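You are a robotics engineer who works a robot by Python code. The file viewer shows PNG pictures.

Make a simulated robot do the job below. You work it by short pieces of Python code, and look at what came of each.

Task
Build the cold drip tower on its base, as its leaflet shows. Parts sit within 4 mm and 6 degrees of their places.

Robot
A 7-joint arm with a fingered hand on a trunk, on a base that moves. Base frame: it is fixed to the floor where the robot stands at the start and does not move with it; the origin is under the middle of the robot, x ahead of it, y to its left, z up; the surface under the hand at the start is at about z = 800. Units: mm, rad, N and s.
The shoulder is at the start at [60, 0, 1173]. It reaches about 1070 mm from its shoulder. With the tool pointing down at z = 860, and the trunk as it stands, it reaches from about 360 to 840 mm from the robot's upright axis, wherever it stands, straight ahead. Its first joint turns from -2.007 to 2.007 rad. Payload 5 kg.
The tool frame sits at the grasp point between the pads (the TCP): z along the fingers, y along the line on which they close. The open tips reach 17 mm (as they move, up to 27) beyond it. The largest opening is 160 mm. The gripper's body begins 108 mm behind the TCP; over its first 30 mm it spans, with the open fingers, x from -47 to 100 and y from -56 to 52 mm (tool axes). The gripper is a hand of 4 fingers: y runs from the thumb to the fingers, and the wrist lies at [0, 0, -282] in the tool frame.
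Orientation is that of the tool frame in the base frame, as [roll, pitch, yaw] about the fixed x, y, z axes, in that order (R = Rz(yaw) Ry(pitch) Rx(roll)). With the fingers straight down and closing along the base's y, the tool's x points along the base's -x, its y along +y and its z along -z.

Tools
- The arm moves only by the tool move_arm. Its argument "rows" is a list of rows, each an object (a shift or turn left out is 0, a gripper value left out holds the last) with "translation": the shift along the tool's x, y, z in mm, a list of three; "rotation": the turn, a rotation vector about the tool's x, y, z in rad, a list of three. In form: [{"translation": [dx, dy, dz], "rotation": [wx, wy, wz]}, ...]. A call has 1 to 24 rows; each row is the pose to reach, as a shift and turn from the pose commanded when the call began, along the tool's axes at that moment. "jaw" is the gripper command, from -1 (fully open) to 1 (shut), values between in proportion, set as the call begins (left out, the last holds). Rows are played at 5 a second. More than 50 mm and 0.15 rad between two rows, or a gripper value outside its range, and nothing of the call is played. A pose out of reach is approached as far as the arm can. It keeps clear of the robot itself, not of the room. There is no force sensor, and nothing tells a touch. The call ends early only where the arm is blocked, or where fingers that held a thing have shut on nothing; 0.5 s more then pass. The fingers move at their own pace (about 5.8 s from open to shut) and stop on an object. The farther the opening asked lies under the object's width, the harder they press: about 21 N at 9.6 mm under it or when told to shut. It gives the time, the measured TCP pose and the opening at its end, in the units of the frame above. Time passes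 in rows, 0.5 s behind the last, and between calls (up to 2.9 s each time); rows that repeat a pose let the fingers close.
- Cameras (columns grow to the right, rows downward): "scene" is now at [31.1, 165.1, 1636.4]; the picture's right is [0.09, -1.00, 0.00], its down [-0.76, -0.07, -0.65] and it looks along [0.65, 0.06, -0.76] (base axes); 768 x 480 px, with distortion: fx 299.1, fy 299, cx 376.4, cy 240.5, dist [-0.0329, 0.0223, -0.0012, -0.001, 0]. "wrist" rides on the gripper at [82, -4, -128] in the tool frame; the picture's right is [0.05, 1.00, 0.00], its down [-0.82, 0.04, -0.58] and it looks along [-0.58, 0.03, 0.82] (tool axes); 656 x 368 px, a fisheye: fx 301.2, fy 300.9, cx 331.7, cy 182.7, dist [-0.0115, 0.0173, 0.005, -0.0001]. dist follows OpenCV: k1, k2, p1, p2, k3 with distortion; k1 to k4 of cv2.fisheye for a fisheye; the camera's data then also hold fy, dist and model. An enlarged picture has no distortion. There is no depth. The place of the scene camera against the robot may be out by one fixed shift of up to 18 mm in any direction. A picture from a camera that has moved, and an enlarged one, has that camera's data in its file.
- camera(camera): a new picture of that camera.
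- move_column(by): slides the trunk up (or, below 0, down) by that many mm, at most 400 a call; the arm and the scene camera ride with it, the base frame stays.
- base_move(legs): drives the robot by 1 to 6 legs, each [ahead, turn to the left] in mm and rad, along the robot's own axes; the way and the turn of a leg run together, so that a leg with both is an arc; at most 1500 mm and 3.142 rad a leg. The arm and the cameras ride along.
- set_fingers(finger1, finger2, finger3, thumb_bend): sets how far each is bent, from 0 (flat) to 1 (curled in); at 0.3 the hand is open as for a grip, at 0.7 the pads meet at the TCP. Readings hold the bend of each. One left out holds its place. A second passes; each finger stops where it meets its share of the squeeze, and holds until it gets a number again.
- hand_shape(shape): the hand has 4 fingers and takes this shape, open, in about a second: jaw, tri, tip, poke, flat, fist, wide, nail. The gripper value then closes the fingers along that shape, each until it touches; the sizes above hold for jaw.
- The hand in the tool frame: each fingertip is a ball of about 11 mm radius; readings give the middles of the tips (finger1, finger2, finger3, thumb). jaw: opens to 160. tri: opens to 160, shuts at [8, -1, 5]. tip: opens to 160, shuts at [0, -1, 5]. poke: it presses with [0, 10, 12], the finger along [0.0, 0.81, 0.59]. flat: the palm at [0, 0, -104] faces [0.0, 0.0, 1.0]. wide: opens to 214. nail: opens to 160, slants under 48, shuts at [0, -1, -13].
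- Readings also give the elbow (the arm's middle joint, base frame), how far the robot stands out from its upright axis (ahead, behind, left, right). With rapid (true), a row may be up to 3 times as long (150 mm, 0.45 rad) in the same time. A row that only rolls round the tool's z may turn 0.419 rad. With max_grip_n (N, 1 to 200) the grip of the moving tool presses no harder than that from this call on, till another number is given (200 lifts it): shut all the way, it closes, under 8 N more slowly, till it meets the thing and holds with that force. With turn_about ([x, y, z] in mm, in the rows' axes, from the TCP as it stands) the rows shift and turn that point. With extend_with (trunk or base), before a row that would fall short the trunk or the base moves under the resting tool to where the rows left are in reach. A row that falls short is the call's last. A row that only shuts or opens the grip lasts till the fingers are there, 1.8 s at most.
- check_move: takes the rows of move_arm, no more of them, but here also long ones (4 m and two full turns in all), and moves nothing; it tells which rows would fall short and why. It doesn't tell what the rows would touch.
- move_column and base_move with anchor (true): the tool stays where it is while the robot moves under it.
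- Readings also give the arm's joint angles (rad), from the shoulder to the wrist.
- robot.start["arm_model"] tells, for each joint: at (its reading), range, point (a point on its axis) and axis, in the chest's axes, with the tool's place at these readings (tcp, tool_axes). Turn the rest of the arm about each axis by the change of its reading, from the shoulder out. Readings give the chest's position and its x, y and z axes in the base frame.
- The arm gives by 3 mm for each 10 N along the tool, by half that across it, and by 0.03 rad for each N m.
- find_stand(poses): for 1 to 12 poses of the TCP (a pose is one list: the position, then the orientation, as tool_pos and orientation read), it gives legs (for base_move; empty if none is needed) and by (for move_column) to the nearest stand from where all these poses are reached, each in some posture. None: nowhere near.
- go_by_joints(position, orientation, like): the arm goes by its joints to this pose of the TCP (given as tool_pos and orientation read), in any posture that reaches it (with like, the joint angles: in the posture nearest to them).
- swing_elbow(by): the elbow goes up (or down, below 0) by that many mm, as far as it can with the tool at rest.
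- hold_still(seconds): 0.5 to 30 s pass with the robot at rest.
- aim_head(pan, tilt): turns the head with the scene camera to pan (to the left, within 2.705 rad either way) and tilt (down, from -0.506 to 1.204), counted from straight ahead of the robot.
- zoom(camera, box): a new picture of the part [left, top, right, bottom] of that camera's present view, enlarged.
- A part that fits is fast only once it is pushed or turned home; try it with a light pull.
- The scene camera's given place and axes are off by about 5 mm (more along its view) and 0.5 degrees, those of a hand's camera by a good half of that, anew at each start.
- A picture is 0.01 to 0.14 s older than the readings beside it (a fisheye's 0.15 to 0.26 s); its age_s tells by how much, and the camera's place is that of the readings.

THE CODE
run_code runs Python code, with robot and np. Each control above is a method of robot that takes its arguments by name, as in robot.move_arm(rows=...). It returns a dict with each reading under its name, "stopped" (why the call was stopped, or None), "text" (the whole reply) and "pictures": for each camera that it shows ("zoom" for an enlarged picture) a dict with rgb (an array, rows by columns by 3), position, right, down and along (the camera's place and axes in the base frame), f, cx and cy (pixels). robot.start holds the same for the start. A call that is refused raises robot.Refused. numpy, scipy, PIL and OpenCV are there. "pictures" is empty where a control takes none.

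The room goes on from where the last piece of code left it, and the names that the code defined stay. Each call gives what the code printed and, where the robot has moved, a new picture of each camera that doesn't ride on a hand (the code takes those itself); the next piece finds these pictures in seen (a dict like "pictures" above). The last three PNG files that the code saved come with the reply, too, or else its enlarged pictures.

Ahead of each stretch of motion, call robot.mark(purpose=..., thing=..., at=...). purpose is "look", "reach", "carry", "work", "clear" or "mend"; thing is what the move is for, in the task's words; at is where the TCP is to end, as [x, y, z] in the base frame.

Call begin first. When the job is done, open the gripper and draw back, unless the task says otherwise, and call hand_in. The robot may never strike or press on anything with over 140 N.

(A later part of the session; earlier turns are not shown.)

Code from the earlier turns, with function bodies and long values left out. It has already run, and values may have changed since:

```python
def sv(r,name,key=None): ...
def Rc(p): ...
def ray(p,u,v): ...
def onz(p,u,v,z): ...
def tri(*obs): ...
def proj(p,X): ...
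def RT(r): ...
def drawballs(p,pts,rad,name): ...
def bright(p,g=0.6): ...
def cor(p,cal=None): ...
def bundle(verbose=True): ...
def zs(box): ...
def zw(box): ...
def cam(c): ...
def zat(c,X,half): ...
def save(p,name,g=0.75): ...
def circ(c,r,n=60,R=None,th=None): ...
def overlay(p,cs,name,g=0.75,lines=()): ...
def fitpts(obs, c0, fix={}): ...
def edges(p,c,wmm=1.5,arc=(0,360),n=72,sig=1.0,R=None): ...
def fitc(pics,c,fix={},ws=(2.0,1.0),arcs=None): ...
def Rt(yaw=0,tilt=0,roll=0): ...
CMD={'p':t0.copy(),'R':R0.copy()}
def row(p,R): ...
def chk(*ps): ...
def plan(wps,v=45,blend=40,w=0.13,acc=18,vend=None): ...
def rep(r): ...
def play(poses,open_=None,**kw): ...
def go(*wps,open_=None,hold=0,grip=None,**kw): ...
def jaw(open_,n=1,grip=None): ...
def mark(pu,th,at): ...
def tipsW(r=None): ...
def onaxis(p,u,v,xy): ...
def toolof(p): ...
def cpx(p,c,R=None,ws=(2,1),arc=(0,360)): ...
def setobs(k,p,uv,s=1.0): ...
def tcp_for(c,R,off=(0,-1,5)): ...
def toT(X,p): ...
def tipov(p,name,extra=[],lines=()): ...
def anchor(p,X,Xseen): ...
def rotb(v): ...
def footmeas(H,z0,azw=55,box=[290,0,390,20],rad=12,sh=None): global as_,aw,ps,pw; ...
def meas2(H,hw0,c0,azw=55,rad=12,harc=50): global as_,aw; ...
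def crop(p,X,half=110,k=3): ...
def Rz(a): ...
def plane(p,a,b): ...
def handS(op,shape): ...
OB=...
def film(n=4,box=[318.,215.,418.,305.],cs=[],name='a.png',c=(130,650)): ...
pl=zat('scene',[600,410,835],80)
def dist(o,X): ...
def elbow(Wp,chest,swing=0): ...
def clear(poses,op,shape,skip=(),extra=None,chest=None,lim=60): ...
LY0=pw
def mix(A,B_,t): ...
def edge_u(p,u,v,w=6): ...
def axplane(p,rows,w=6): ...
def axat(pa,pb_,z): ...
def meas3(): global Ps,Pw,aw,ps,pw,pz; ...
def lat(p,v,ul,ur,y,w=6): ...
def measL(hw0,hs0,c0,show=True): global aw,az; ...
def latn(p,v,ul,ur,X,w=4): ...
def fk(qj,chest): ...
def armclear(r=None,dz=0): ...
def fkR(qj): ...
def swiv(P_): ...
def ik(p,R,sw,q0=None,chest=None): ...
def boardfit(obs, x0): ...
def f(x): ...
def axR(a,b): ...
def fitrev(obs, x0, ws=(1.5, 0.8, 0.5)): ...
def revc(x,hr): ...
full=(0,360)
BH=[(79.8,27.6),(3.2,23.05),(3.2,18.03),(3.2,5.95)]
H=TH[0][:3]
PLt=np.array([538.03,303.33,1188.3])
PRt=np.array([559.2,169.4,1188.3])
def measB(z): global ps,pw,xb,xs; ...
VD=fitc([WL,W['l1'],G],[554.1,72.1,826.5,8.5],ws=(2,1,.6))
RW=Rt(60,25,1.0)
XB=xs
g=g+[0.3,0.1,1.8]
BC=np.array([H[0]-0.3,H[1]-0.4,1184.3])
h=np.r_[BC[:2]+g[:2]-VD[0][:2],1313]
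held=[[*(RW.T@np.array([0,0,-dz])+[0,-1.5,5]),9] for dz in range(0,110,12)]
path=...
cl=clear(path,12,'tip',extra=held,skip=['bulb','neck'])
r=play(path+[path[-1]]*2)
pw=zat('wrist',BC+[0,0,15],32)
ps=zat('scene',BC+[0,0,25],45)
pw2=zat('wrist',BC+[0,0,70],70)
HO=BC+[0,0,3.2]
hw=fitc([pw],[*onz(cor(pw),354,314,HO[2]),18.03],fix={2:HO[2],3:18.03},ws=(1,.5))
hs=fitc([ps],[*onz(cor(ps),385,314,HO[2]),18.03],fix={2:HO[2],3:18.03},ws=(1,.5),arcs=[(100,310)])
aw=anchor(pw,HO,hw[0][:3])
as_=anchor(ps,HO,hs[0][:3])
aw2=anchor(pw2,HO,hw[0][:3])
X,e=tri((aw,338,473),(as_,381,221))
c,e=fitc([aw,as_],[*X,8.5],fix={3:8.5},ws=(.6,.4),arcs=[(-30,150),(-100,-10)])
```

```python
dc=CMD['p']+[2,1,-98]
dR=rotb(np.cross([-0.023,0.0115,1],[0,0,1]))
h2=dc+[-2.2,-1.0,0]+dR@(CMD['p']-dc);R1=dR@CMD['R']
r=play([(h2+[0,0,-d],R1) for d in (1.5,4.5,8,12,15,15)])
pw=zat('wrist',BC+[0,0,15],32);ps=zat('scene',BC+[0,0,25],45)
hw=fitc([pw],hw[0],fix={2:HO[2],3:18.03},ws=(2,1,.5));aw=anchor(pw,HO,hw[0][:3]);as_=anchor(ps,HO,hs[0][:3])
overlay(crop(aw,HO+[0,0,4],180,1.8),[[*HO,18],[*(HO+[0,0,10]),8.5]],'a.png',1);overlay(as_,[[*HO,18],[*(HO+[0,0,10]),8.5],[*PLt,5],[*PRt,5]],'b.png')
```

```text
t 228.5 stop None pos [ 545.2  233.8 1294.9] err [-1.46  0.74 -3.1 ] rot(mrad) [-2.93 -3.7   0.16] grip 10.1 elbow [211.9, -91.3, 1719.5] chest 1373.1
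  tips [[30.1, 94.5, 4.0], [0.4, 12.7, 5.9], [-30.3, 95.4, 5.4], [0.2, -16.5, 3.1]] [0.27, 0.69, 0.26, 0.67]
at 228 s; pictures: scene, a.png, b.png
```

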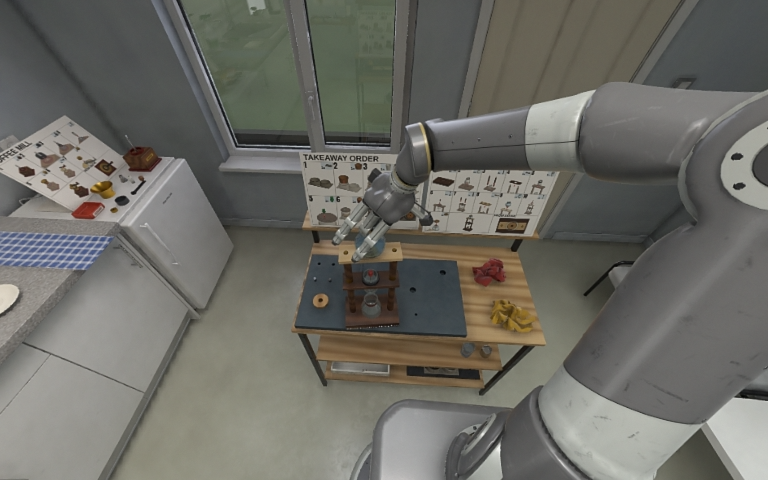

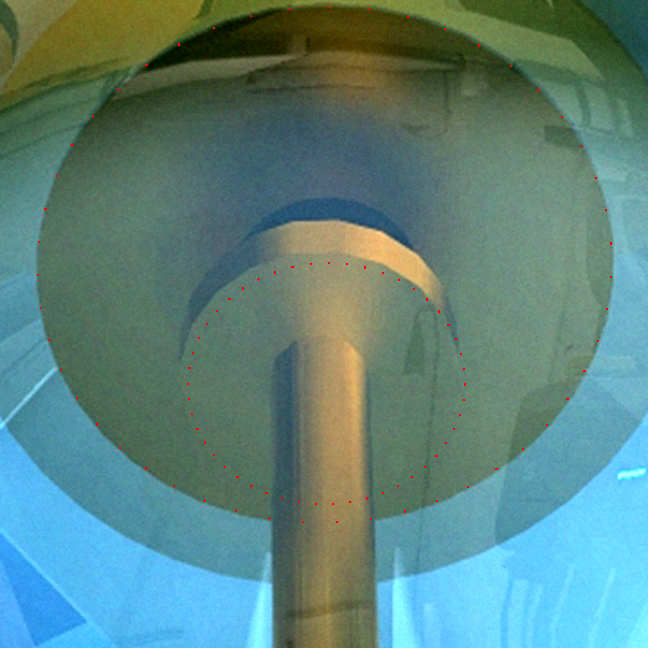

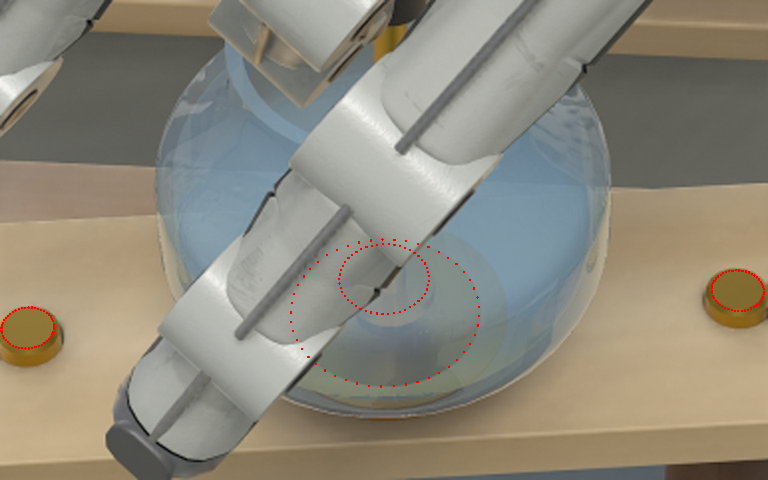

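```python
h2=h2+[-0.1,0.7,0]
r=play([(h2+[0,0,-d],R1) for d in (17,19.3,20.8,21.5)])
mark('clear','valve',CMD['p']+[0,0,55])
r=jaw(40)
pw=zat('wrist',BC+[0,0,55],62);R_,t_=toolof(pw)
xb,e=fitrev([(pw,*a,full) for a in BH[:3]],[*hw[0][:2],1184.3,0,0],ws=(2,1.2,.8,.5));print(xb,xb[3:]*57.3,e)
overlay(pw,revc(xb,BH[:3]+[(6.4,8.5),(105.8,6),(85,6.5)]),'a.png')
OB['vk']=('c',*BC[:2],8,1264,1291)
LD=np.array([571.3,431.9,842])
p0=CMD['p'].copy()
for yw,tl in [(-60,20),(-75,20),(-90,20),(-45,20),(-60,25),(-30,20),(0,20)]:
    RL=Rt(yw,tl,1.3);g=tcp_for([*LD[:2],838],RL,(0,-1.5,5))
    print(yw,tl,clear([(g+[0,0,dz],RL) for dz in range(0,460,30)],76,'tip',skip=['lid']),chk((p0+[0,0,50],CMD['R']),([560,450,1340],RL),(g,RL))[:300])
```

```text
t 229.5 stop None pos [ 546.8  236.3 1289.1] err [ 0.24  2.54 -2.4 ] rot(mrad) [-1.61 -3.43  0.58] grip 10.2 elbow [218.0, -93.8, 1719.0] chest 1373.1
  tips [[30.1, 94.5, 4.0], [0.4, 12.7, 5.9], [-30.3, 95.4, 5.4], [0.2, -16.5, 3.1]] [0.27, 0.69, 0.26, 0.67]
t 230.9 stop None pos [ 546.7  236.2 1289.1] err [ 0.14  2.44 -2.4 ] rot(mrad) [-1.61 -3.43  0.58] grip 40.2 elbow [217.0, -94.2, 1717.9] chest 1373.1
  tips [[30.0, 120.6, -12.3], [0.3, 30.5, 5.7], [-29.7, 123.7, -14.0], [-0.5, -33.1, 3.5]] [0.03, 0.6, 0.01, 0.6]
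[ 547.92  240.03 1185.77   -0.03   -0.03] [-1.44 -1.91] 0.14
-60 20 {} every row is in reach
fingertips at the last pose, as now bent (base frame): [[659.0, 525.0, 845.0], [598.0, 449.0, 836.0], [689.0, 478.0, 867.0], [543.0, 418.0, 836.0]]
-75 20 {} every row is in reach
fingertips at the last pose, as now bent (base frame): [[679.0, 499.0, 845.0], [601.0, 442.0, 836.0], [697.0, 446.0, 867.0], [540.0, 425.0, 836.0]]
-90 20 {'arm:top': (49, 0)} every row is in reach
fingertips at the last pose, as now bent (base frame): [[693.0, 468.0, 845.0], [602.0, 433.0, 836.0], [696.0, 413.0, 867.0], [539.0, 434.0, 836.0]]
-45 20 {'tower': (55, 5), 'base': (51, 0), 'top': (56, 10)} every row is in reach
fingertips at the last pose, as now bent (base frame): [[632.0, 545.0, 845.0], [593.0, 456.0, 836.0], [674.0, 507.0, 867.0], [548.0, 411.0, 836.0]]
-60 25 {} every row is in reach
fingertips at the last pose, as now bent (base frame): [[659.0, 525.0, 842.0], [598.0, 449.0, 836.0], [688.0, 480.0, 869.0], [543.0, 418.0, 836.0]]
-30 20 {'tower': (38, 5), 'pL': (47, 10), 'base': (38, 0), 'top': (38, 10)} every row is in reach
fingertips at the last pose, as now bent (base frame): [[601.0, 557.0, 845.0], [586.0, 461.0, 836.0], [651.0, 531.0, 867.0], [555.0, 406.0, 837.0]]
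0 20 {'tower': (14, 5), 'pL': (27, 0), 'base': (22, 0), 'top': (14, 10), 'arm:top': (38, 0)} every row is in reach
fingertips at the last pose, as now bent (base frame): [[536.0, 556.0, 845.0], [571.0, 465.0, 836.0], [591.0, 558.0, 867.0], [570.0, 402.0, 836.0]]
at 231 s; pictures: scene, a.png
```

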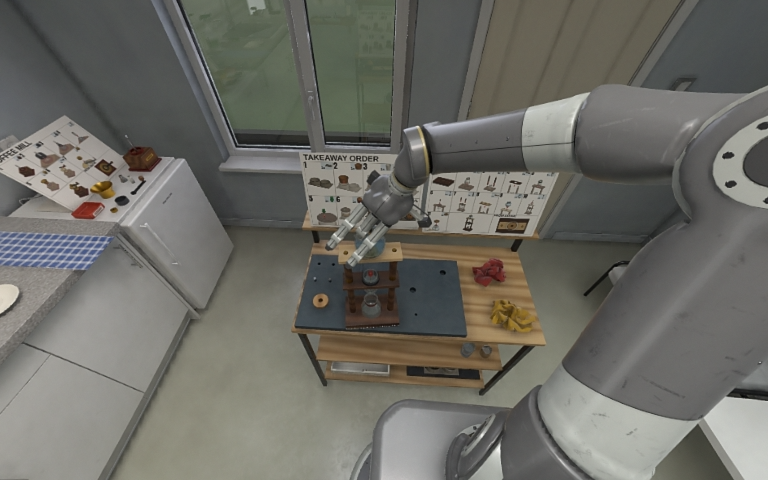

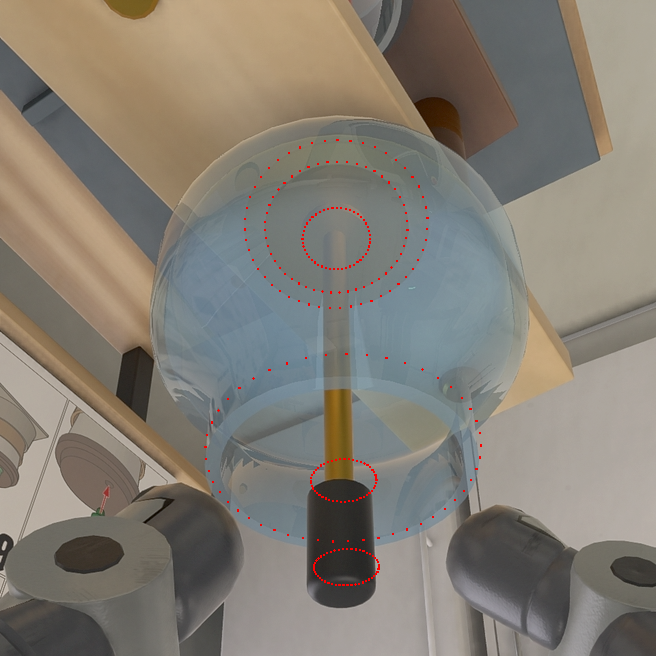

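```python
q0=[-0.8,1.27,-0.05,0.95,-0.3,0.9,-0.1]
for yw,tl in [(-60,0),(-60,6),(-60,10),(-70,10),(-60,14)]:
    RL=Rt(yw,tl,1.3);g=tcp_for([*LD[:2],838],RL,(0,-1.5,5))
    print(yw,tl,clear([(g+[0,0,dz],RL) for dz in range(0,460,30)],76,'tip',skip=['lid']))
    for s_ in (-0.3,0,0.2): a=ik(g,RL,s_,q0);print('    ',s_,round(a['cost'],2),armclear(a))
print(swiv(fk(r['joint angles'],np.array(r['chest position']))[0]))
print('lid side',fitpts([(pl,[(215,345),(250,378),(295,388),(345,377),(380,345)])],[*LD[:2],830,29],{0:LD[0],1:LD[1],3:29}))
save(LY0,'a.png')
```

```text
-60 0 {'tower': (38, 2), 'pL': (52, 6), 'arm:pL': (12, 0), 'base': (59, 0), 'top': (38, 7), 'arm:top': (4, 0), 'arm:bulb': (27, 0), 'arm:neck': (40, 0)}
     -0.3 0.0 {'tower': 77, 'pL': 16, 'top': 11, 'bulb': 20, 'neck': 27, 'vk': 38}
     0 0.0 {'tower': 77, 'pL': 32, 'top': 26, 'bulb': 50, 'neck': 60, 'vk': 75}
     0.2 0.0 {'tower': 77, 'pL': 42, 'top': 34, 'bulb': 68, 'neck': 81, 'vk': 98}
-60 6 {'tower': (51, 2), 'arm:pL': (36, 0), 'top': (51, 7), 'arm:top': (23, 0), 'arm:bulb': (50, 0)}
     -0.3 0.0 {'tower': 99, 'pL': 38, 'top': 30, 'bulb': 40, 'neck': 48, 'vk': 58}
     0 0.0 {'tower': 99, 'pL': 56, 'top': 46, 'bulb': 71, 'neck': 82, 'vk': 96}
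     0.2 0.0 {'tower': 99, 'pL': 66, 'top': 55, 'bulb': 91}
-60 10 {'arm:pL': (51, 0), 'arm:top': (36, 0)}
     -0.3 0.0 {'pL': 53, 'top': 41, 'bulb': 52, 'neck': 60, 'vk': 72}
     0 0.0 {'pL': 71, 'top': 59, 'bulb': 85, 'neck': 95}
     0.2 0.0 {'pL': 82, 'top': 69}
-70 10 {'arm:pL': (50, 0), 'arm:top': (36, 0)}
     -0.3 0.0 {'pL': 52, 'top': 42, 'bulb': 51, 'neck': 59, 'vk': 72}
     0 0.0 {'pL': 71, 'top': 59, 'bulb': 82, 'neck': 93}
     0.2 0.0 {'pL': 81, 'top': 69}
-60 14 {'arm:top': (49, 0)}
     -0.3 0.0 {'pL': 66, 'top': 53, 'bulb': 64, 'neck': 72, 'vk': 86}
     0 0.0 {'pL': 86, 'top': 72, 'bulb': 97}
     0.2 0.0 {'pL': 97, 'top': 83}
-0.44388354079383585
lid side (array([571.3 , 431.9 , 829.21,  29.  ]), 0.04)
at 231 s; pictures: a.png
```

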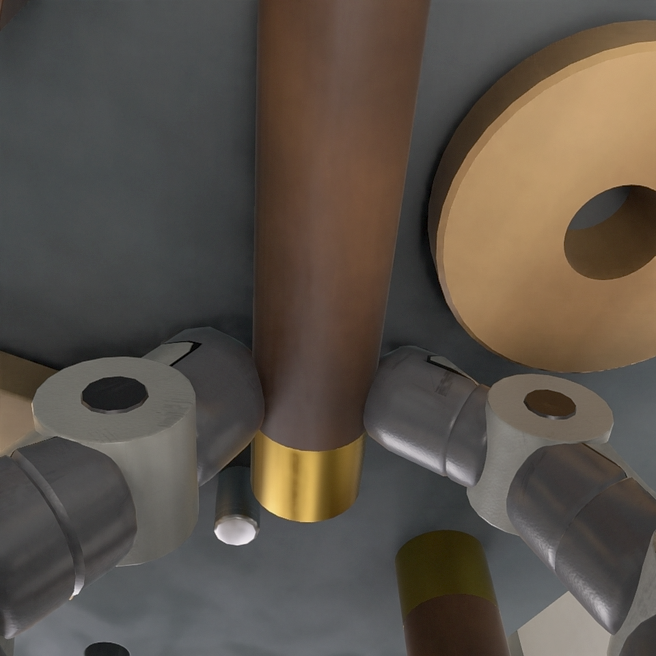

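```python
RL=Rt(-60,6,1.3);g=tcp_for([*LD[:2],837.5],RL,(0,-1.5,5))
path=plan([(p0+[0,0,62],CMD['R']),([578,450,1348],mix(CMD['R'],RL,.85)),([574,440,1180],RL),(g+[0,0,40],RL)],blend=[25,55,40],v=48,w=0.148,acc=16,vend=15)
cl=clear(path,60,'tip');print(len(path),cl)
assert all(v[0]>8 for v in cl.values())
mark('reach','lid',g)
r=play(path+[path[-1]]*(len(path)!=24),open_=80)
print(armclear(),armclear(ik(g,RL,swiv(fk(r['joint angles'],np.array(r['chest position']))[0]))))
pw=zat('wrist',LD,50);print(toolof(pw)[1])
LH=[(0,8.4),(-1,28.9)]
xl,e=fitrev([(pw,*a,full) for a in LH],[*LD,0,0],ws=(4,2.5,1.5,.8));print(xl,xl[3:]*57.3,e,xl[:3]-toolof(pw)[1],LD-CMD['p'])
tipov(pw,'a.png',revc(xl,LH))
```

```text
26 {'tower': (52, 23), 'arm:pL': (49, 25), 'lid': (25, 25), 'top': (55, 20), 'arm:top': (43, 25), 'bulb': (34, 0), 'arm:bulb': (57, 25), 'neck': (22, 0), 'vk': (22, 0)}
t 237.0 stop None pos [569.3 435.4 879.6] err [-2.94  2.35 -2.91] rot(mrad) [1.68 4.53 1.29] grip 78.8 elbow [382.3, 214.2, 1423.1] chest 1372.7
  tips [[30.5, 124.7, -15.6], [0.4, 49.2, 7.1], [-30.2, 121.6, -12.2], [0.1, -53.7, 4.5]] [0.01, 0.5, 0.03, 0.5]
{'pL': 51, 'top': 46, 'bulb': 48, 'neck': 52, 'vk': 58} {'tower': 98, 'pL': 33, 'top': 25, 'bulb': 31, 'neck': 38, 'vk': 49}
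[568.33 433.83 881.38]
[569.95 429.31 839.63   0.    -0.  ] [ 0.01 -0.16] 0.03 [  1.62  -4.52 -41.74] [ -0.94  -1.15 -40.51]
at 237 s; pictures: scene, a.png
```

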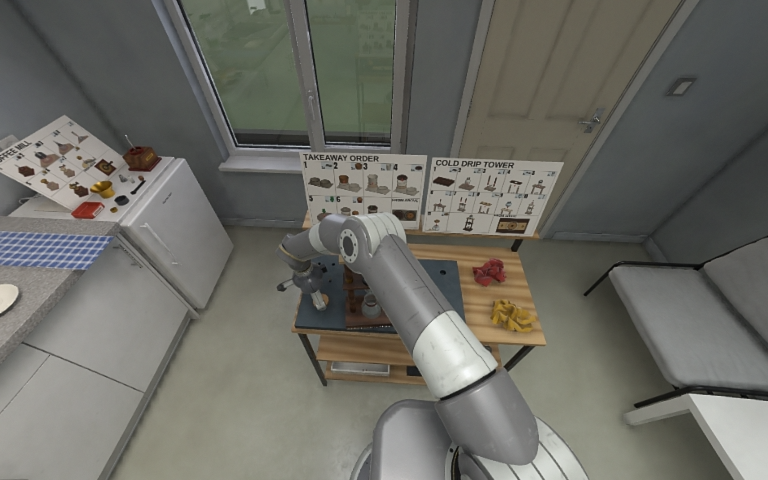

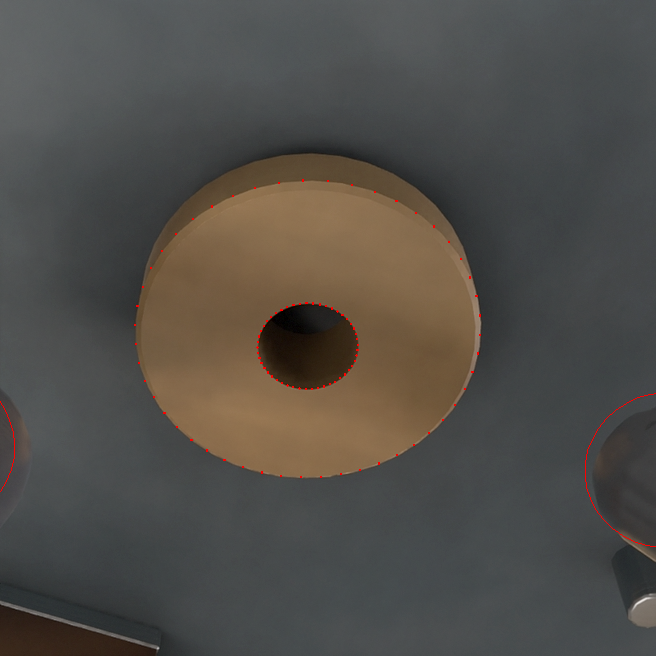

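```python
g=g+[1.9,-3.4,-0.5]
r=go((g,None),open_=72,v=14,acc=9,vend=6)
r=jaw(46)
print(armclear())
pw=zat('wrist',LD,50);print(toolof(pw)[1]);R_,t_=toolof(pw)
xl,e=fitrev([(pw,*a,full) for a in LH],[*(t_+R_@[0,-1.5,0.5]),0,0],ws=(3,2,1.2,.8));lT=toT(xl[:3],pw);print(xl,xl[3:]*57.3,e,lT)
tipov(pw,'a.png',revc(xl,LH))
```

```text
t 238.3 stop None pos [574.  433.  843.2] err [-0.14  3.35  1.19] rot(mrad) [-3.9   8.19 -0.34] grip 71.3 elbow [381.3, 215.6, 1386.5] chest 1372.8
  tips [[29.5, 123.7, -14.3], [0.1, 46.5, 6.1], [-30.0, 123.4, -14.6], [0.8, -48.9, 4.0]] [0.02, 0.52, 0.02, 0.52]
t 239.6 stop None pos [572.  432.4 843.3] err [-2.14  2.75  1.29] rot(mrad) [-4.67 13.5   0.15] grip 50.8 elbow [383.4, 218.5, 1386.8] chest 1372.7
  tips [[30.0, 114.5, -5.4], [-0.1, 33.1, 6.7], [-30.6, 114.2, -6.0], [-0.5, -41.1, 4.1]] [0.11, 0.59, 0.11, 0.56]
{'tower': 97, 'pL': 30, 'top': 23, 'bulb': 28, 'neck': 35, 'vk': 46}
[571.44 431.19 843.64]
[568.19 430.25 843.54  -0.01   0.  ] [-0.41  0.11] 0.03 [ 0.83 -3.28 -0.02]
at 240 s; pictures: scene, a.png
```

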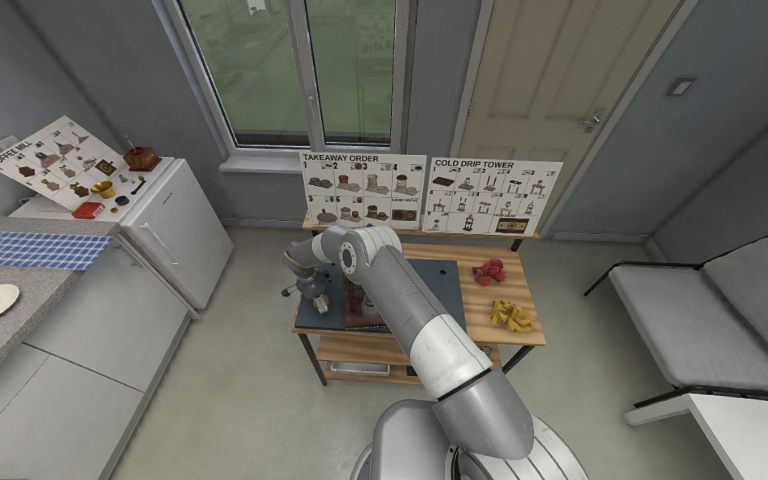

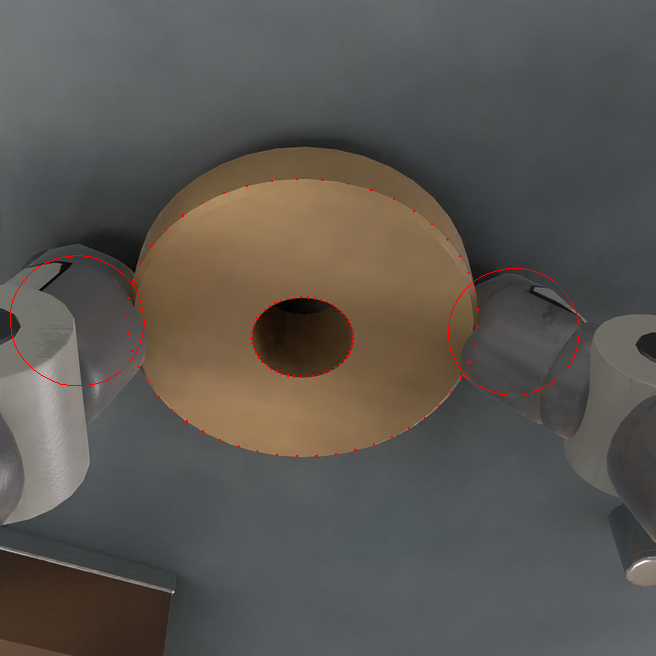

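```python
RV=Rt(-52,6,1.3)
h=tcp_for([*BC[:2],1368],RV,lT)+[0,-1.5,2]
mark('carry','lid',[h[0],h[1],1279])
del OB['lid']
held=[[*(lT+[20*np.cos(a),20*np.sin(a),9]),10] for a in np.linspace(0,6.28,10)]
path=plan([(g+[0,8,200],RL),([570,432,1375],RV),(h,RV)],blend=[30,80],v=44,acc=9,vend=10)
cl=clear(path,52,'tip',extra=held);print(len(path),cl)
assert all(v[0]>8 for v in cl.values())
r=play(path+[path[-1]]*2)
pw=zat('wrist',BC+[0,0,125],60);print(toolof(pw)[1]);R_,t_=toolof(pw)
xl,e=fitrev([(pw,*a,full) for a in LH],[*(t_+R_@lT),0,0],ws=(3,2,1.2,.8));print(xl,xl[3:]*57.3,e,toT(xl[:3],pw))
overlay(pw,revc(xl,LH),'a.png')
ps=zat('scene',BC+[0,0,85],80);overlay(ps,revc(XB,BH)+[[*PLt,5],[*PRt,5]],'b.png')
pk=zat('scene',BC+[0,0,55],50);save(pk,'c.png')
```

```text
21 {'tower': (50, 3), 'arm:pL': (34, 0), 'top': (55, 6), 'arm:top': (23, 0), 'arm:bulb': (48, 0), 'vk': (59, 20)}
t 244.4 stop None pos [ 550.8  237.6 1367.4] err [-0.88  1.51 -2.74] rot(mrad) [-0.1   1.3  -2.14] grip 50.2 elbow [212.7, 34.7, 1731.3] chest 1373.7
  tips [[29.8, 93.9, 5.3], [-0.5, 33.8, 6.3], [-30.0, 95.3, 5.4], [-0.3, -39.8, 4.3]] [0.27, 0.58, 0.27, 0.56]
[ 551.27  237.44 1368.41]
[ 548.84  236.63 1367.97   -0.01    0.  ] [-0.36  0.25] 0.03 [ 0.9  -2.42  0.3 ]
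at 244 s; pictures: scene, a.png, b.png, c.png
```

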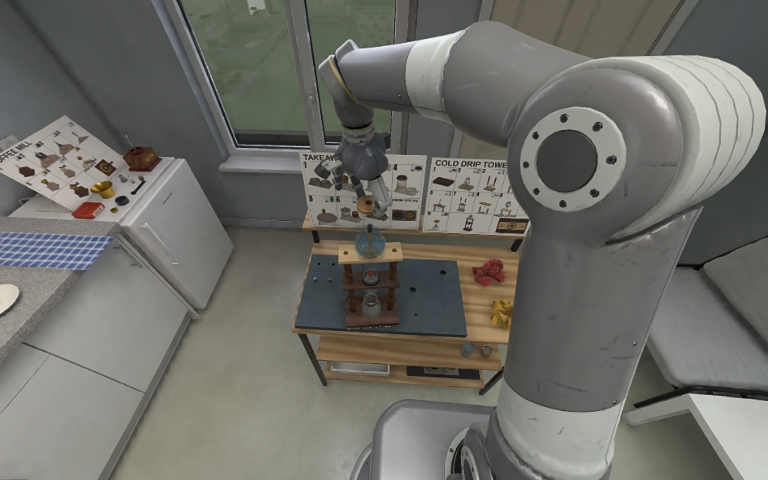

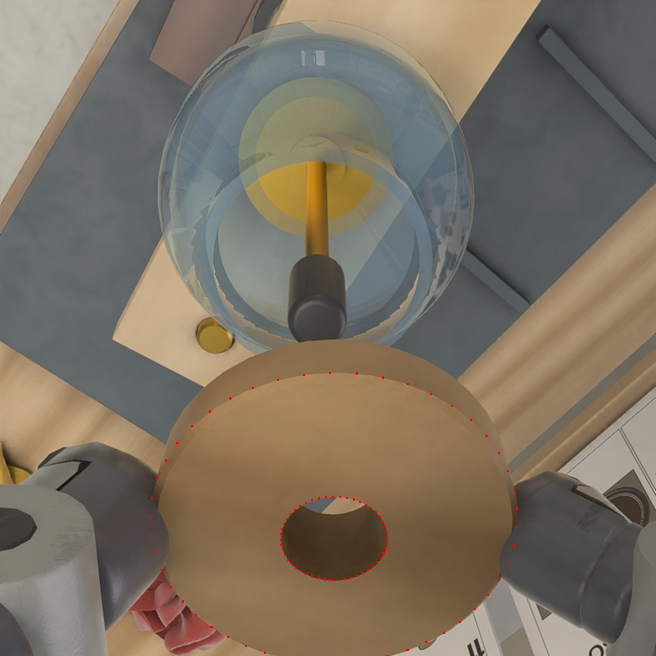

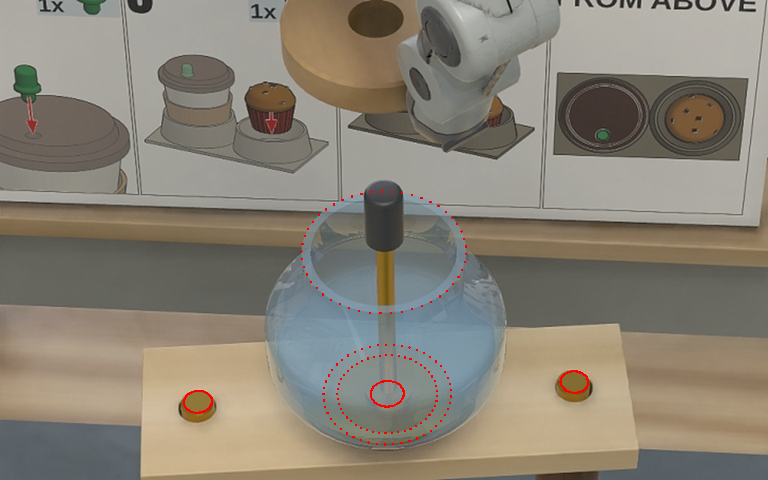

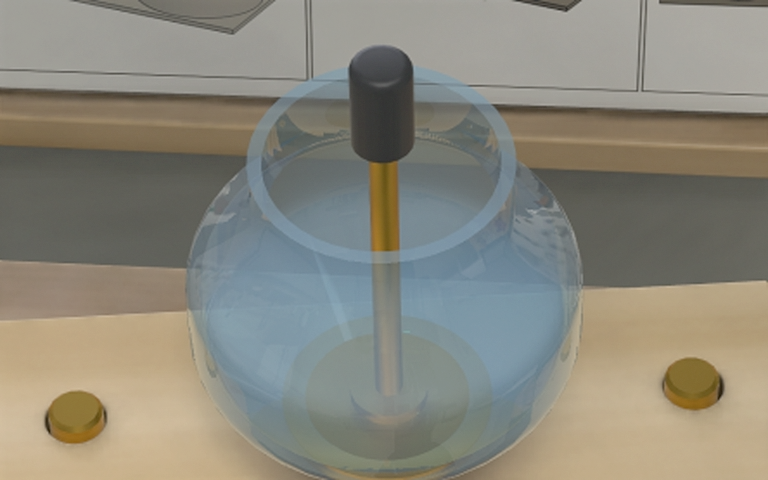

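```python
ZR=1264.1
rw=fitpts([(pw,[(205,255),(230,185),(275,153),(320,145),(370,156),(412,195),(432,255),(222,310),(412,315)])],[*BC[:2],ZR,27.6],{2:ZR,3:27.6});rw=fitc([pw],rw[0],fix={2:ZR,3:27.6},ws=(.8,.5),arcs=[(0,260)]);print('rim w',rw, fitc([pw],rw[0],fix={3:27.6},ws=(.5,),arcs=[(0,260)]))
rs=fitc([pk],[*BC[:2],ZR,27.6],fix={2:ZR,3:27.6},ws=(1,.5));print('rim s',rs)
RM=rs[0][:3]
aw=anchor(pw,RM,rw[0][:3])
pL2=zat('scene',BC+[0,0,180],45)
kb=fitpts([(aw,[(289,280),(297,261),(317,254),(337,261),(346,280)]),(pk,[(351,141),(361,157),(383,164),(405,157),(414,141)])],[*BC[:2],1269,6.5]);print('knob bottom',kb[0],kb[1],kb[0][:3]-RM)
print('knob top',tri((aw,317.5,319),(cor(pk),381,64))[0]-RM)
xs,e=fitrev([(pL2,0,8.4,full),(pL2,-1,28.9,(10,210))],[*(xl[:3]+RM-rw[0][:3]),*xl[3:]],ws=(2,1.2,.8));print('lid scene',xs[:3]-RM,xs[3:]*57.3,e)
print('lid wrist',xl[:3]-rw[0][:3])
X,e=tri((aw,*proj(cor(pw),xl[:3])[0]),(cor(pL2),*proj(cor(pL2),xs[:3])[0]));print('lid both',X-RM,e)
overlay(aw,[[*RM,27.6],kb[0]],'a.png');overlay(pL2,revc(xs,LH),'b.png')
```

```text
rim w (array([ 546.86,  234.8 , 1264.1 ,   27.6 ]), 0.11) (array([ 546.59,  235.07, 1265.39,   27.6 ]), 0.08)
rim s (array([ 548.46,  236.46, 1264.1 ,   27.6 ]), 0.04)
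knob bottom [ 549.2   235.97 1269.65    6.6 ] 0.07 [ 0.74 -0.49  5.55]
knob top [ 0.38 -0.09 27.61]
lid scene [ -0.52   0.61 104.17] [-0.59  0.38] 0.03
lid wrist [  1.98   1.83 103.87]
lid both [  2.84   0.8  101.59] 0.4
at 244 s; pictures: a.png, b.png
```

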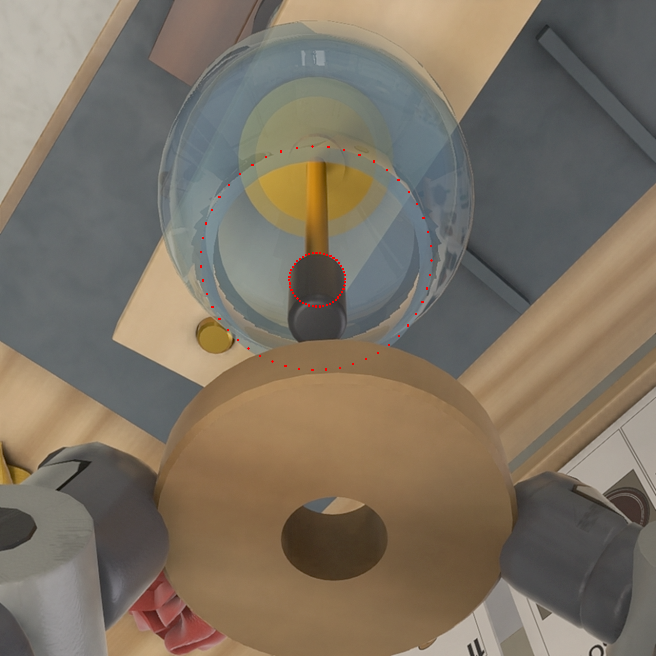

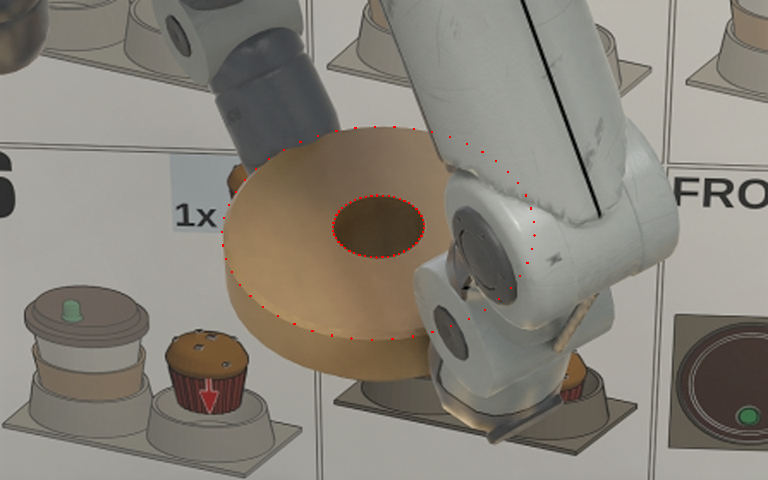

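```python
r=go((CMD['p']+[-1.8,-1.2,-52.5],None),v=16,acc=9,vend=6,hold=2)
def measLid(z):
    global pw,ps,xl,xs,rw
    pw=zat('wrist',BC+[0,0,95],56);R_,t_=toolof(pw)
    xl,e=fitrev([(pw,*a,full) for a in LH],[*(t_+R_@[0.9,-2.4,0.3]),0,0],ws=(2,1.2,.8))
    rw=fitc([pw],rw[0],fix={2:ZR,3:27.6},ws=(1.5,.8,.5),arcs=[(50,210)])
    ps=zat('scene',BC+[0,0,70],62)
    xs,e2=fitrev([(ps,0,8.4,full),(ps,-1,28.9,(10,210))],[*(RM+[0,0,z]),*xl[3:]],ws=(2,1.2,.8))
    aw=anchor(pw,RM,rw[0][:3]);X,e3=tri((aw,*proj(cor(pw),xl[:3])[0]),(cor(ps),*proj(cor(ps),xs[:3])[0]))
    print('wrist',xl[:3]-rw[0][:3],xl[3:]*57.3,e,rw[1],toT(xl[:3],pw),'\nscene',xs[:3]-RM,xs[3:]*57.3,e2,'\nboth',X-RM,e3)
    overlay(pw,revc(xl,LH)+[rw[0]],'a.png');overlay(ps,revc(xs,LH)+[[*RM,27.6],[*PLt,5],[*PRt,5]],'b.png')
measLid(50)
```

```text
t 246.1 stop None pos [ 551.2  234.5 1317.5] err [ 1.32 -0.39 -0.14] rot(mrad) [-0.1   1.3  -2.14] grip 50.2 elbow [225.1, 32.0, 1725.7] chest 1373.5
  tips [[29.8, 93.9, 5.3], [-0.5, 33.8, 6.3], [-30.0, 95.3, 5.4], [-0.3, -39.8, 4.3]] [0.27, 0.58, 0.27, 0.56]
wrist [ 0.33 -1.29 53.59] [-0.3   0.31] 0.03 0.07 [ 0.9  -2.4   0.25] 
scene [-2.43 -2.62 54.44] [-0.55  0.54] 0.04 
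both [ 1.21 -2.38 51.28] 0.4
at 246 s; pictures: scene, a.png, b.png
```

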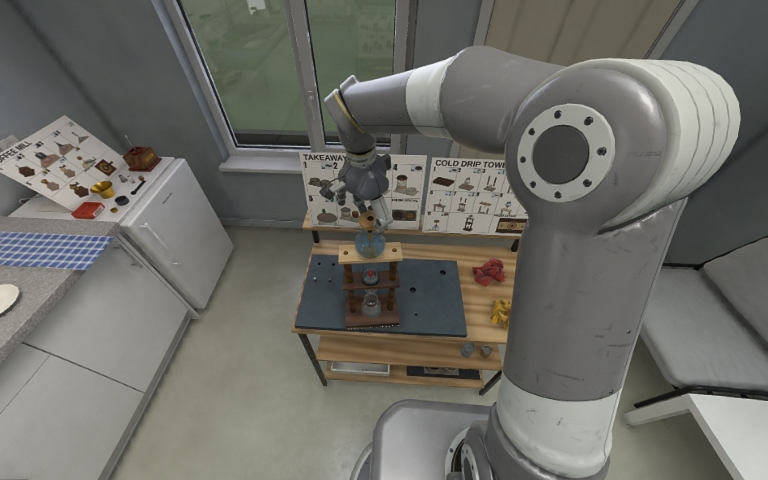

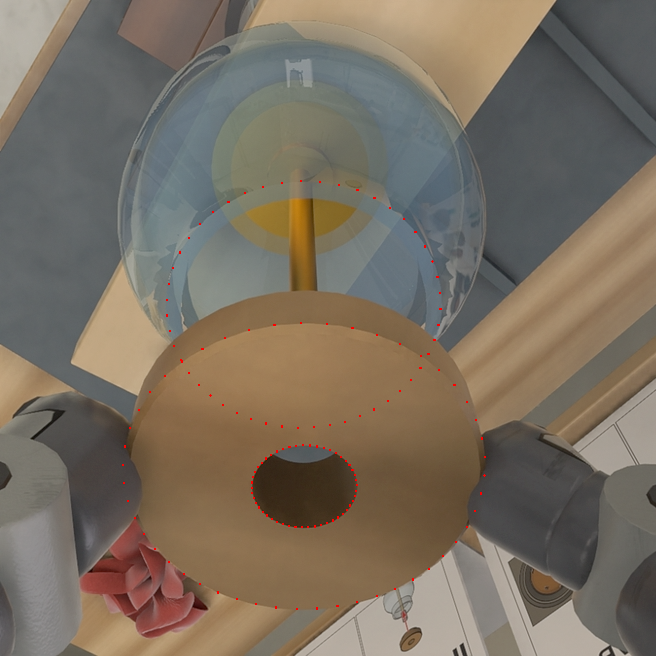

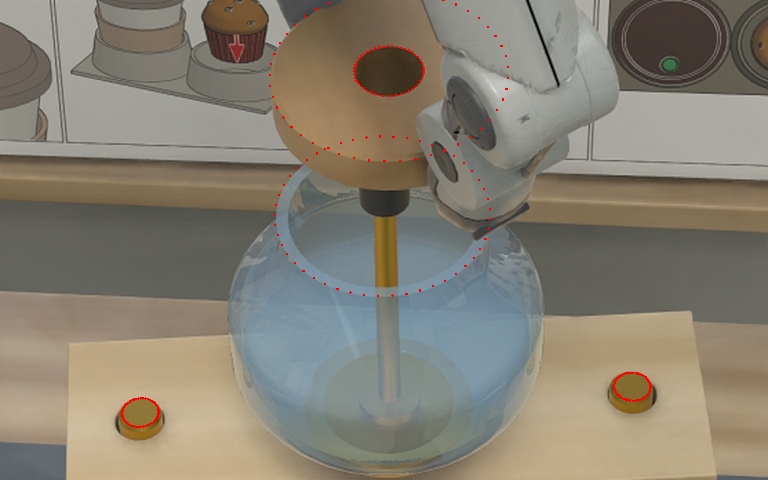

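```python
h2=CMD['p']+[-0.7,1.9,0];R1=CMD['R']
r=play([(h2+[0,0,-d],R1) for d in (1,3.5,7,10.5,14,14,14)])
measLid(37.5)
```

```text
t 247.8 stop None pos [ 548.3  237.7 1302.5] err [-0.88  0.91 -1.14] rot(mrad) [-1.68  0.07 -2.14] grip 50.2 elbow [230.9, 33.4, 1722.4] chest 1373.4
  tips [[29.8, 93.9, 5.3], [-0.5, 33.8, 6.3], [-30.0, 95.3, 5.4], [-0.3, -39.8, 4.3]] [0.27, 0.58, 0.27, 0.56]
wrist [-1.38  2.17 38.03] [-0.29  0.31] 0.04 0.07 [ 0.87 -2.42  0.37] 
scene [-2.77  0.87 37.93] [2.77 0.62] 0.13 
both [-0.42  1.04 35.82] 0.2
at 248 s; pictures: scene, a.png, b.png
```

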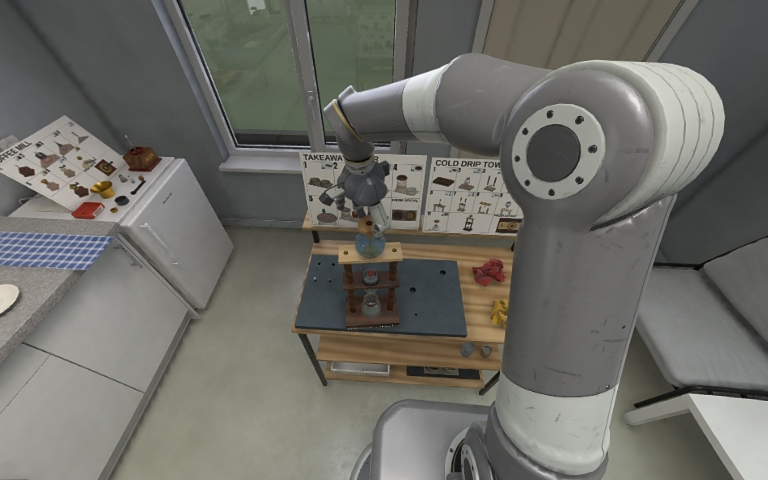

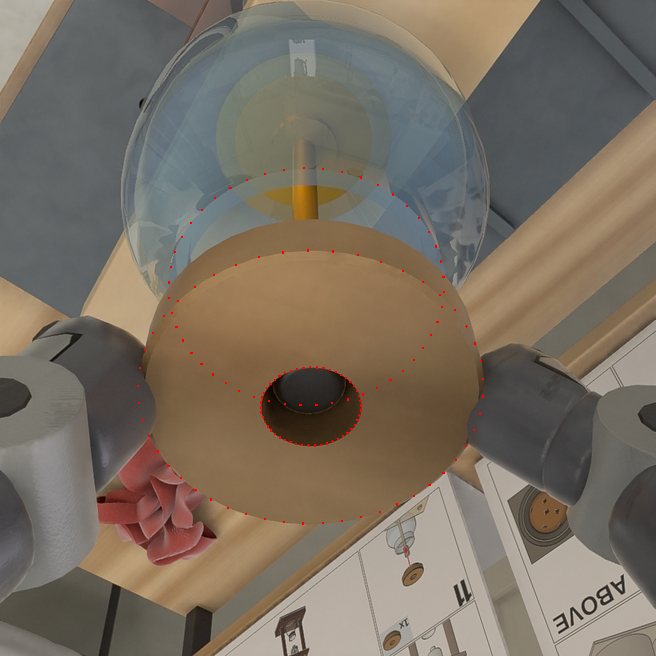

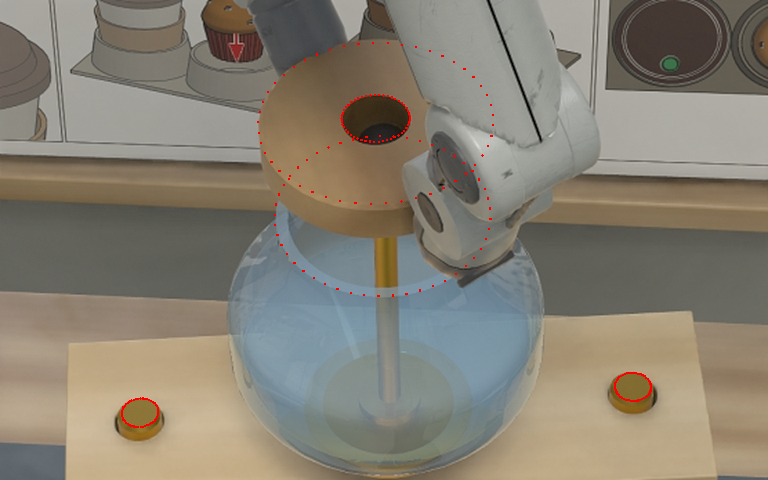

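```python
h2=CMD['p']+[0.4,-0.7,0]
r=play([(h2+[0,0,-d],R1) for d in (3,8,12.5,15.5,15.5,15.5)])
measLid(20.8)
```

```text
t 249.1 stop None pos [ 548.4  237.8 1285.8] err [-1.18  1.71 -2.34] rot(mrad) [-0.1   1.3  -2.14] grip 50.2 elbow [236.4, 36.4, 1719.3] chest 1373.5
  tips [[29.8, 93.9, 5.3], [-0.5, 33.8, 6.3], [-30.0, 95.3, 5.4], [-0.3, -39.8, 4.3]] [0.27, 0.58, 0.27, 0.56]
wrist [-1.4   2.22 22.28] [-0.18  0.34] 0.03 0.05 [ 0.91 -2.43  0.33] 
scene [-3.57  0.28 22.78] [-0.59  0.67] 0.05 
both [-0.01  0.6  19.29] 0.2
at 249 s; pictures: scene, a.png, b.png
```

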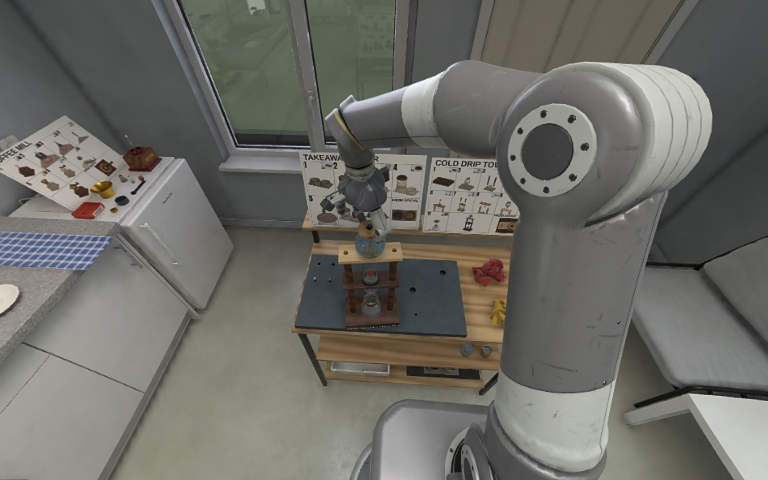

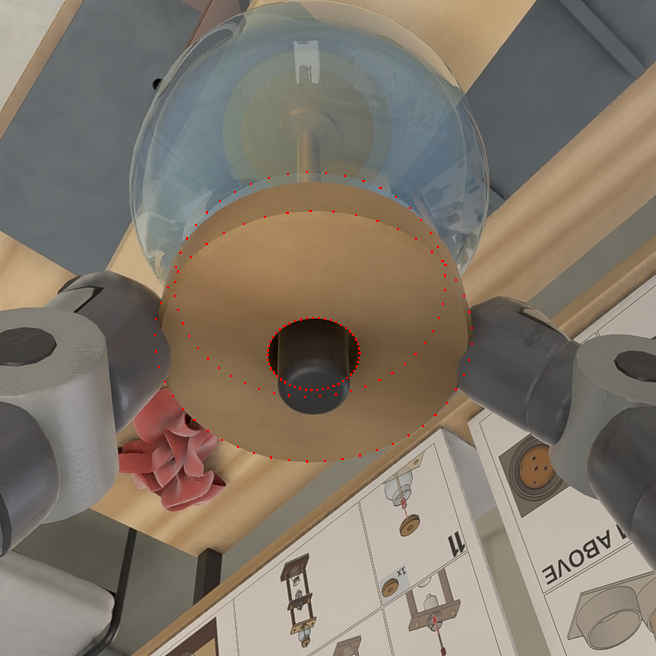

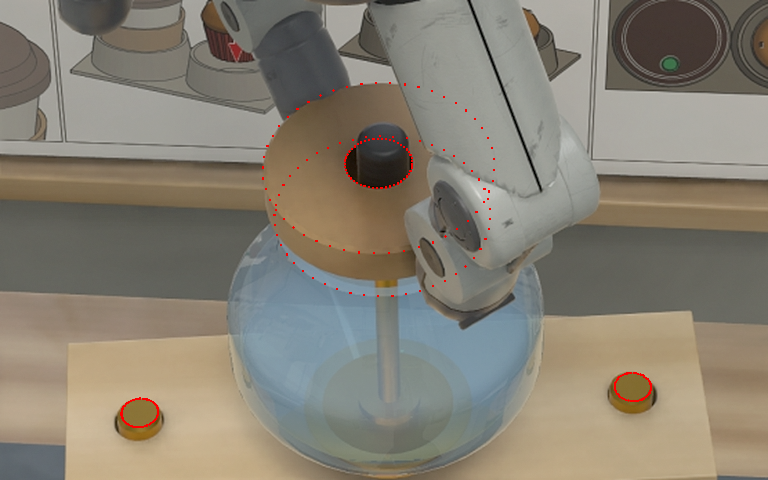

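```python
h2=CMD['p']+[0.3,-0.55,0]
r=play([(h2+[0,0,-d],R1) for d in (0.7,2.2,4,5.6,6.6,6.6,6.6)])
measLid(13.3)
```

```text
t 250.6 stop None pos [ 548.2  237.6 1278.3] err [-1.68  2.06 -3.24] rot(mrad) [-1.68  0.07 -2.14] grip 50.2 elbow [241.1, 36.0, 1712.4] chest 1373.5
  tips [[29.8, 93.9, 5.3], [-0.5, 33.8, 6.3], [-30.0, 95.3, 5.4], [-0.3, -39.8, 4.3]] [0.27, 0.58, 0.27, 0.56]
wrist [-2.07  1.99 15.35] [-0.15  0.37] 0.04 0.18 [ 0.89 -2.44  0.31] 
scene [-3.05  0.05 16.11] [-0.48  0.84] 0.05 
both [-0.59  0.46 13.11] 0.2
at 251 s; pictures: scene, a.png, b.png
```

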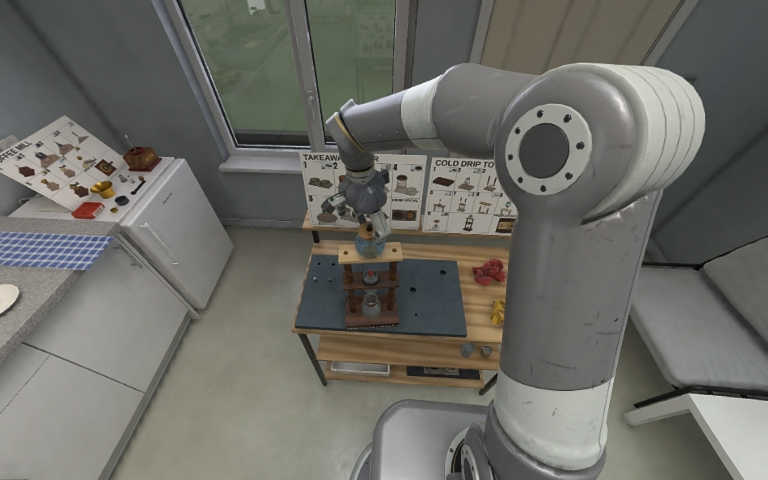

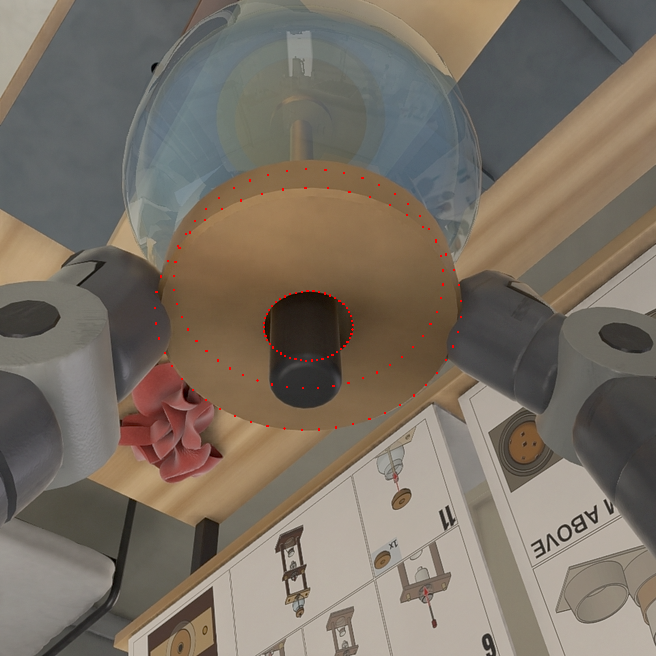

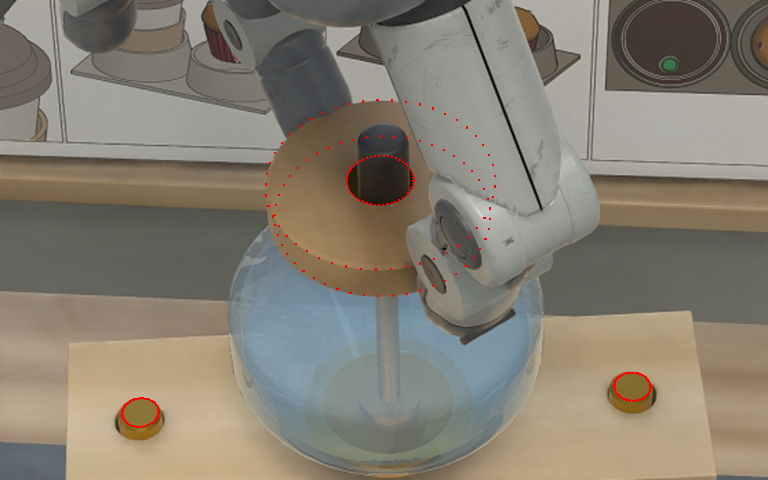

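```python
r=play([(h2+[0.2,-0.1,-7.6],R1)])
end=np.array([520,60,1390.])
mark('clear','lid',end)
r=jaw(84)
p0=CMD['p'].copy()
r=go((p0+[0,0,100],None),(end,None),open_=160,blend=40,v=36,acc=9,vend=12,hold=1)
FIN=zat('scene',[548,236,1060],190);save(FIN,'a.png')
ps=zat('scene',BC+[0,0,55],58)
xs,e2=fitrev([(ps,0,8.4,(70,290)),(ps,-1,28.9,full)],[*(RM+[0,0,12.8]),0,0],ws=(1.5,1,.6));print('lid',xs[:3]-RM,xs[3:]*57.3,e2)
print('lid at seat height',fitc([ps],[*(RM+[0,0,11.8]),29],fix={2:ZR+11.8},ws=(1,.6)),RM)
overlay(ps,[[*(RM+[0,0,11.8]),29],[*RM,29],[*PLt,5],[*PRt,5],[*(HO+[0,0,3.2]),8.5],[*HO,18]],'b.png')
pb=zat('scene',[547,236,950],105);save(pb,'c.png')
```

```text
t 250.9 stop None pos [ 548.3  237.7 1278.3] err [-1.78  2.26 -2.24] rot(mrad) [-0.1   1.3  -2.14] grip 50.2 elbow [241.1, 36.0, 1712.4] chest 1373.4
  tips [[29.8, 93.9, 5.3], [-0.5, 33.8, 6.3], [-30.0, 95.3, 5.4], [-0.3, -39.8, 4.3]] [0.27, 0.58, 0.27, 0.56]
t 252.6 stop None pos [ 548.3  237.7 1278.4] err [-1.78  2.26 -2.14] rot(mrad) [-1.68  0.07 -2.14] grip 83.6 elbow [239.5, 36.5, 1717.3] chest 1373.5
  tips [[30.1, 124.3, -14.5], [0.1, 52.6, 7.0], [-30.1, 121.6, -12.2], [0.1, -53.8, 3.8]] [0.02, 0.49, 0.02, 0.49]
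t 255.5 stop None pos [ 520.4   59.4 1386.7] err [ 0.4 -0.6 -3.3] rot(mrad) [-0.1   1.3  -2.14] grip 160.0 elbow [120.2, 4.9, 1757.0] chest 1373.5
  tips [[31.0, 124.0, -14.8], [-0.2, 91.0, 7.0], [-30.2, 118.3, -9.0], [-0.2, -92.5, 4.1]] [0.02, 0.29, 0.06, 0.3]
lid [-2.02 -0.04 13.9 ] [-0.09  0.2 ] 0.03
lid at seat height (array([ 547.46,  236.54, 1275.9 ,   28.98]), 0.05) [ 548.46  236.46 1264.1 ]
at 256 s; pictures: scene, a.png, b.png, c.png
```

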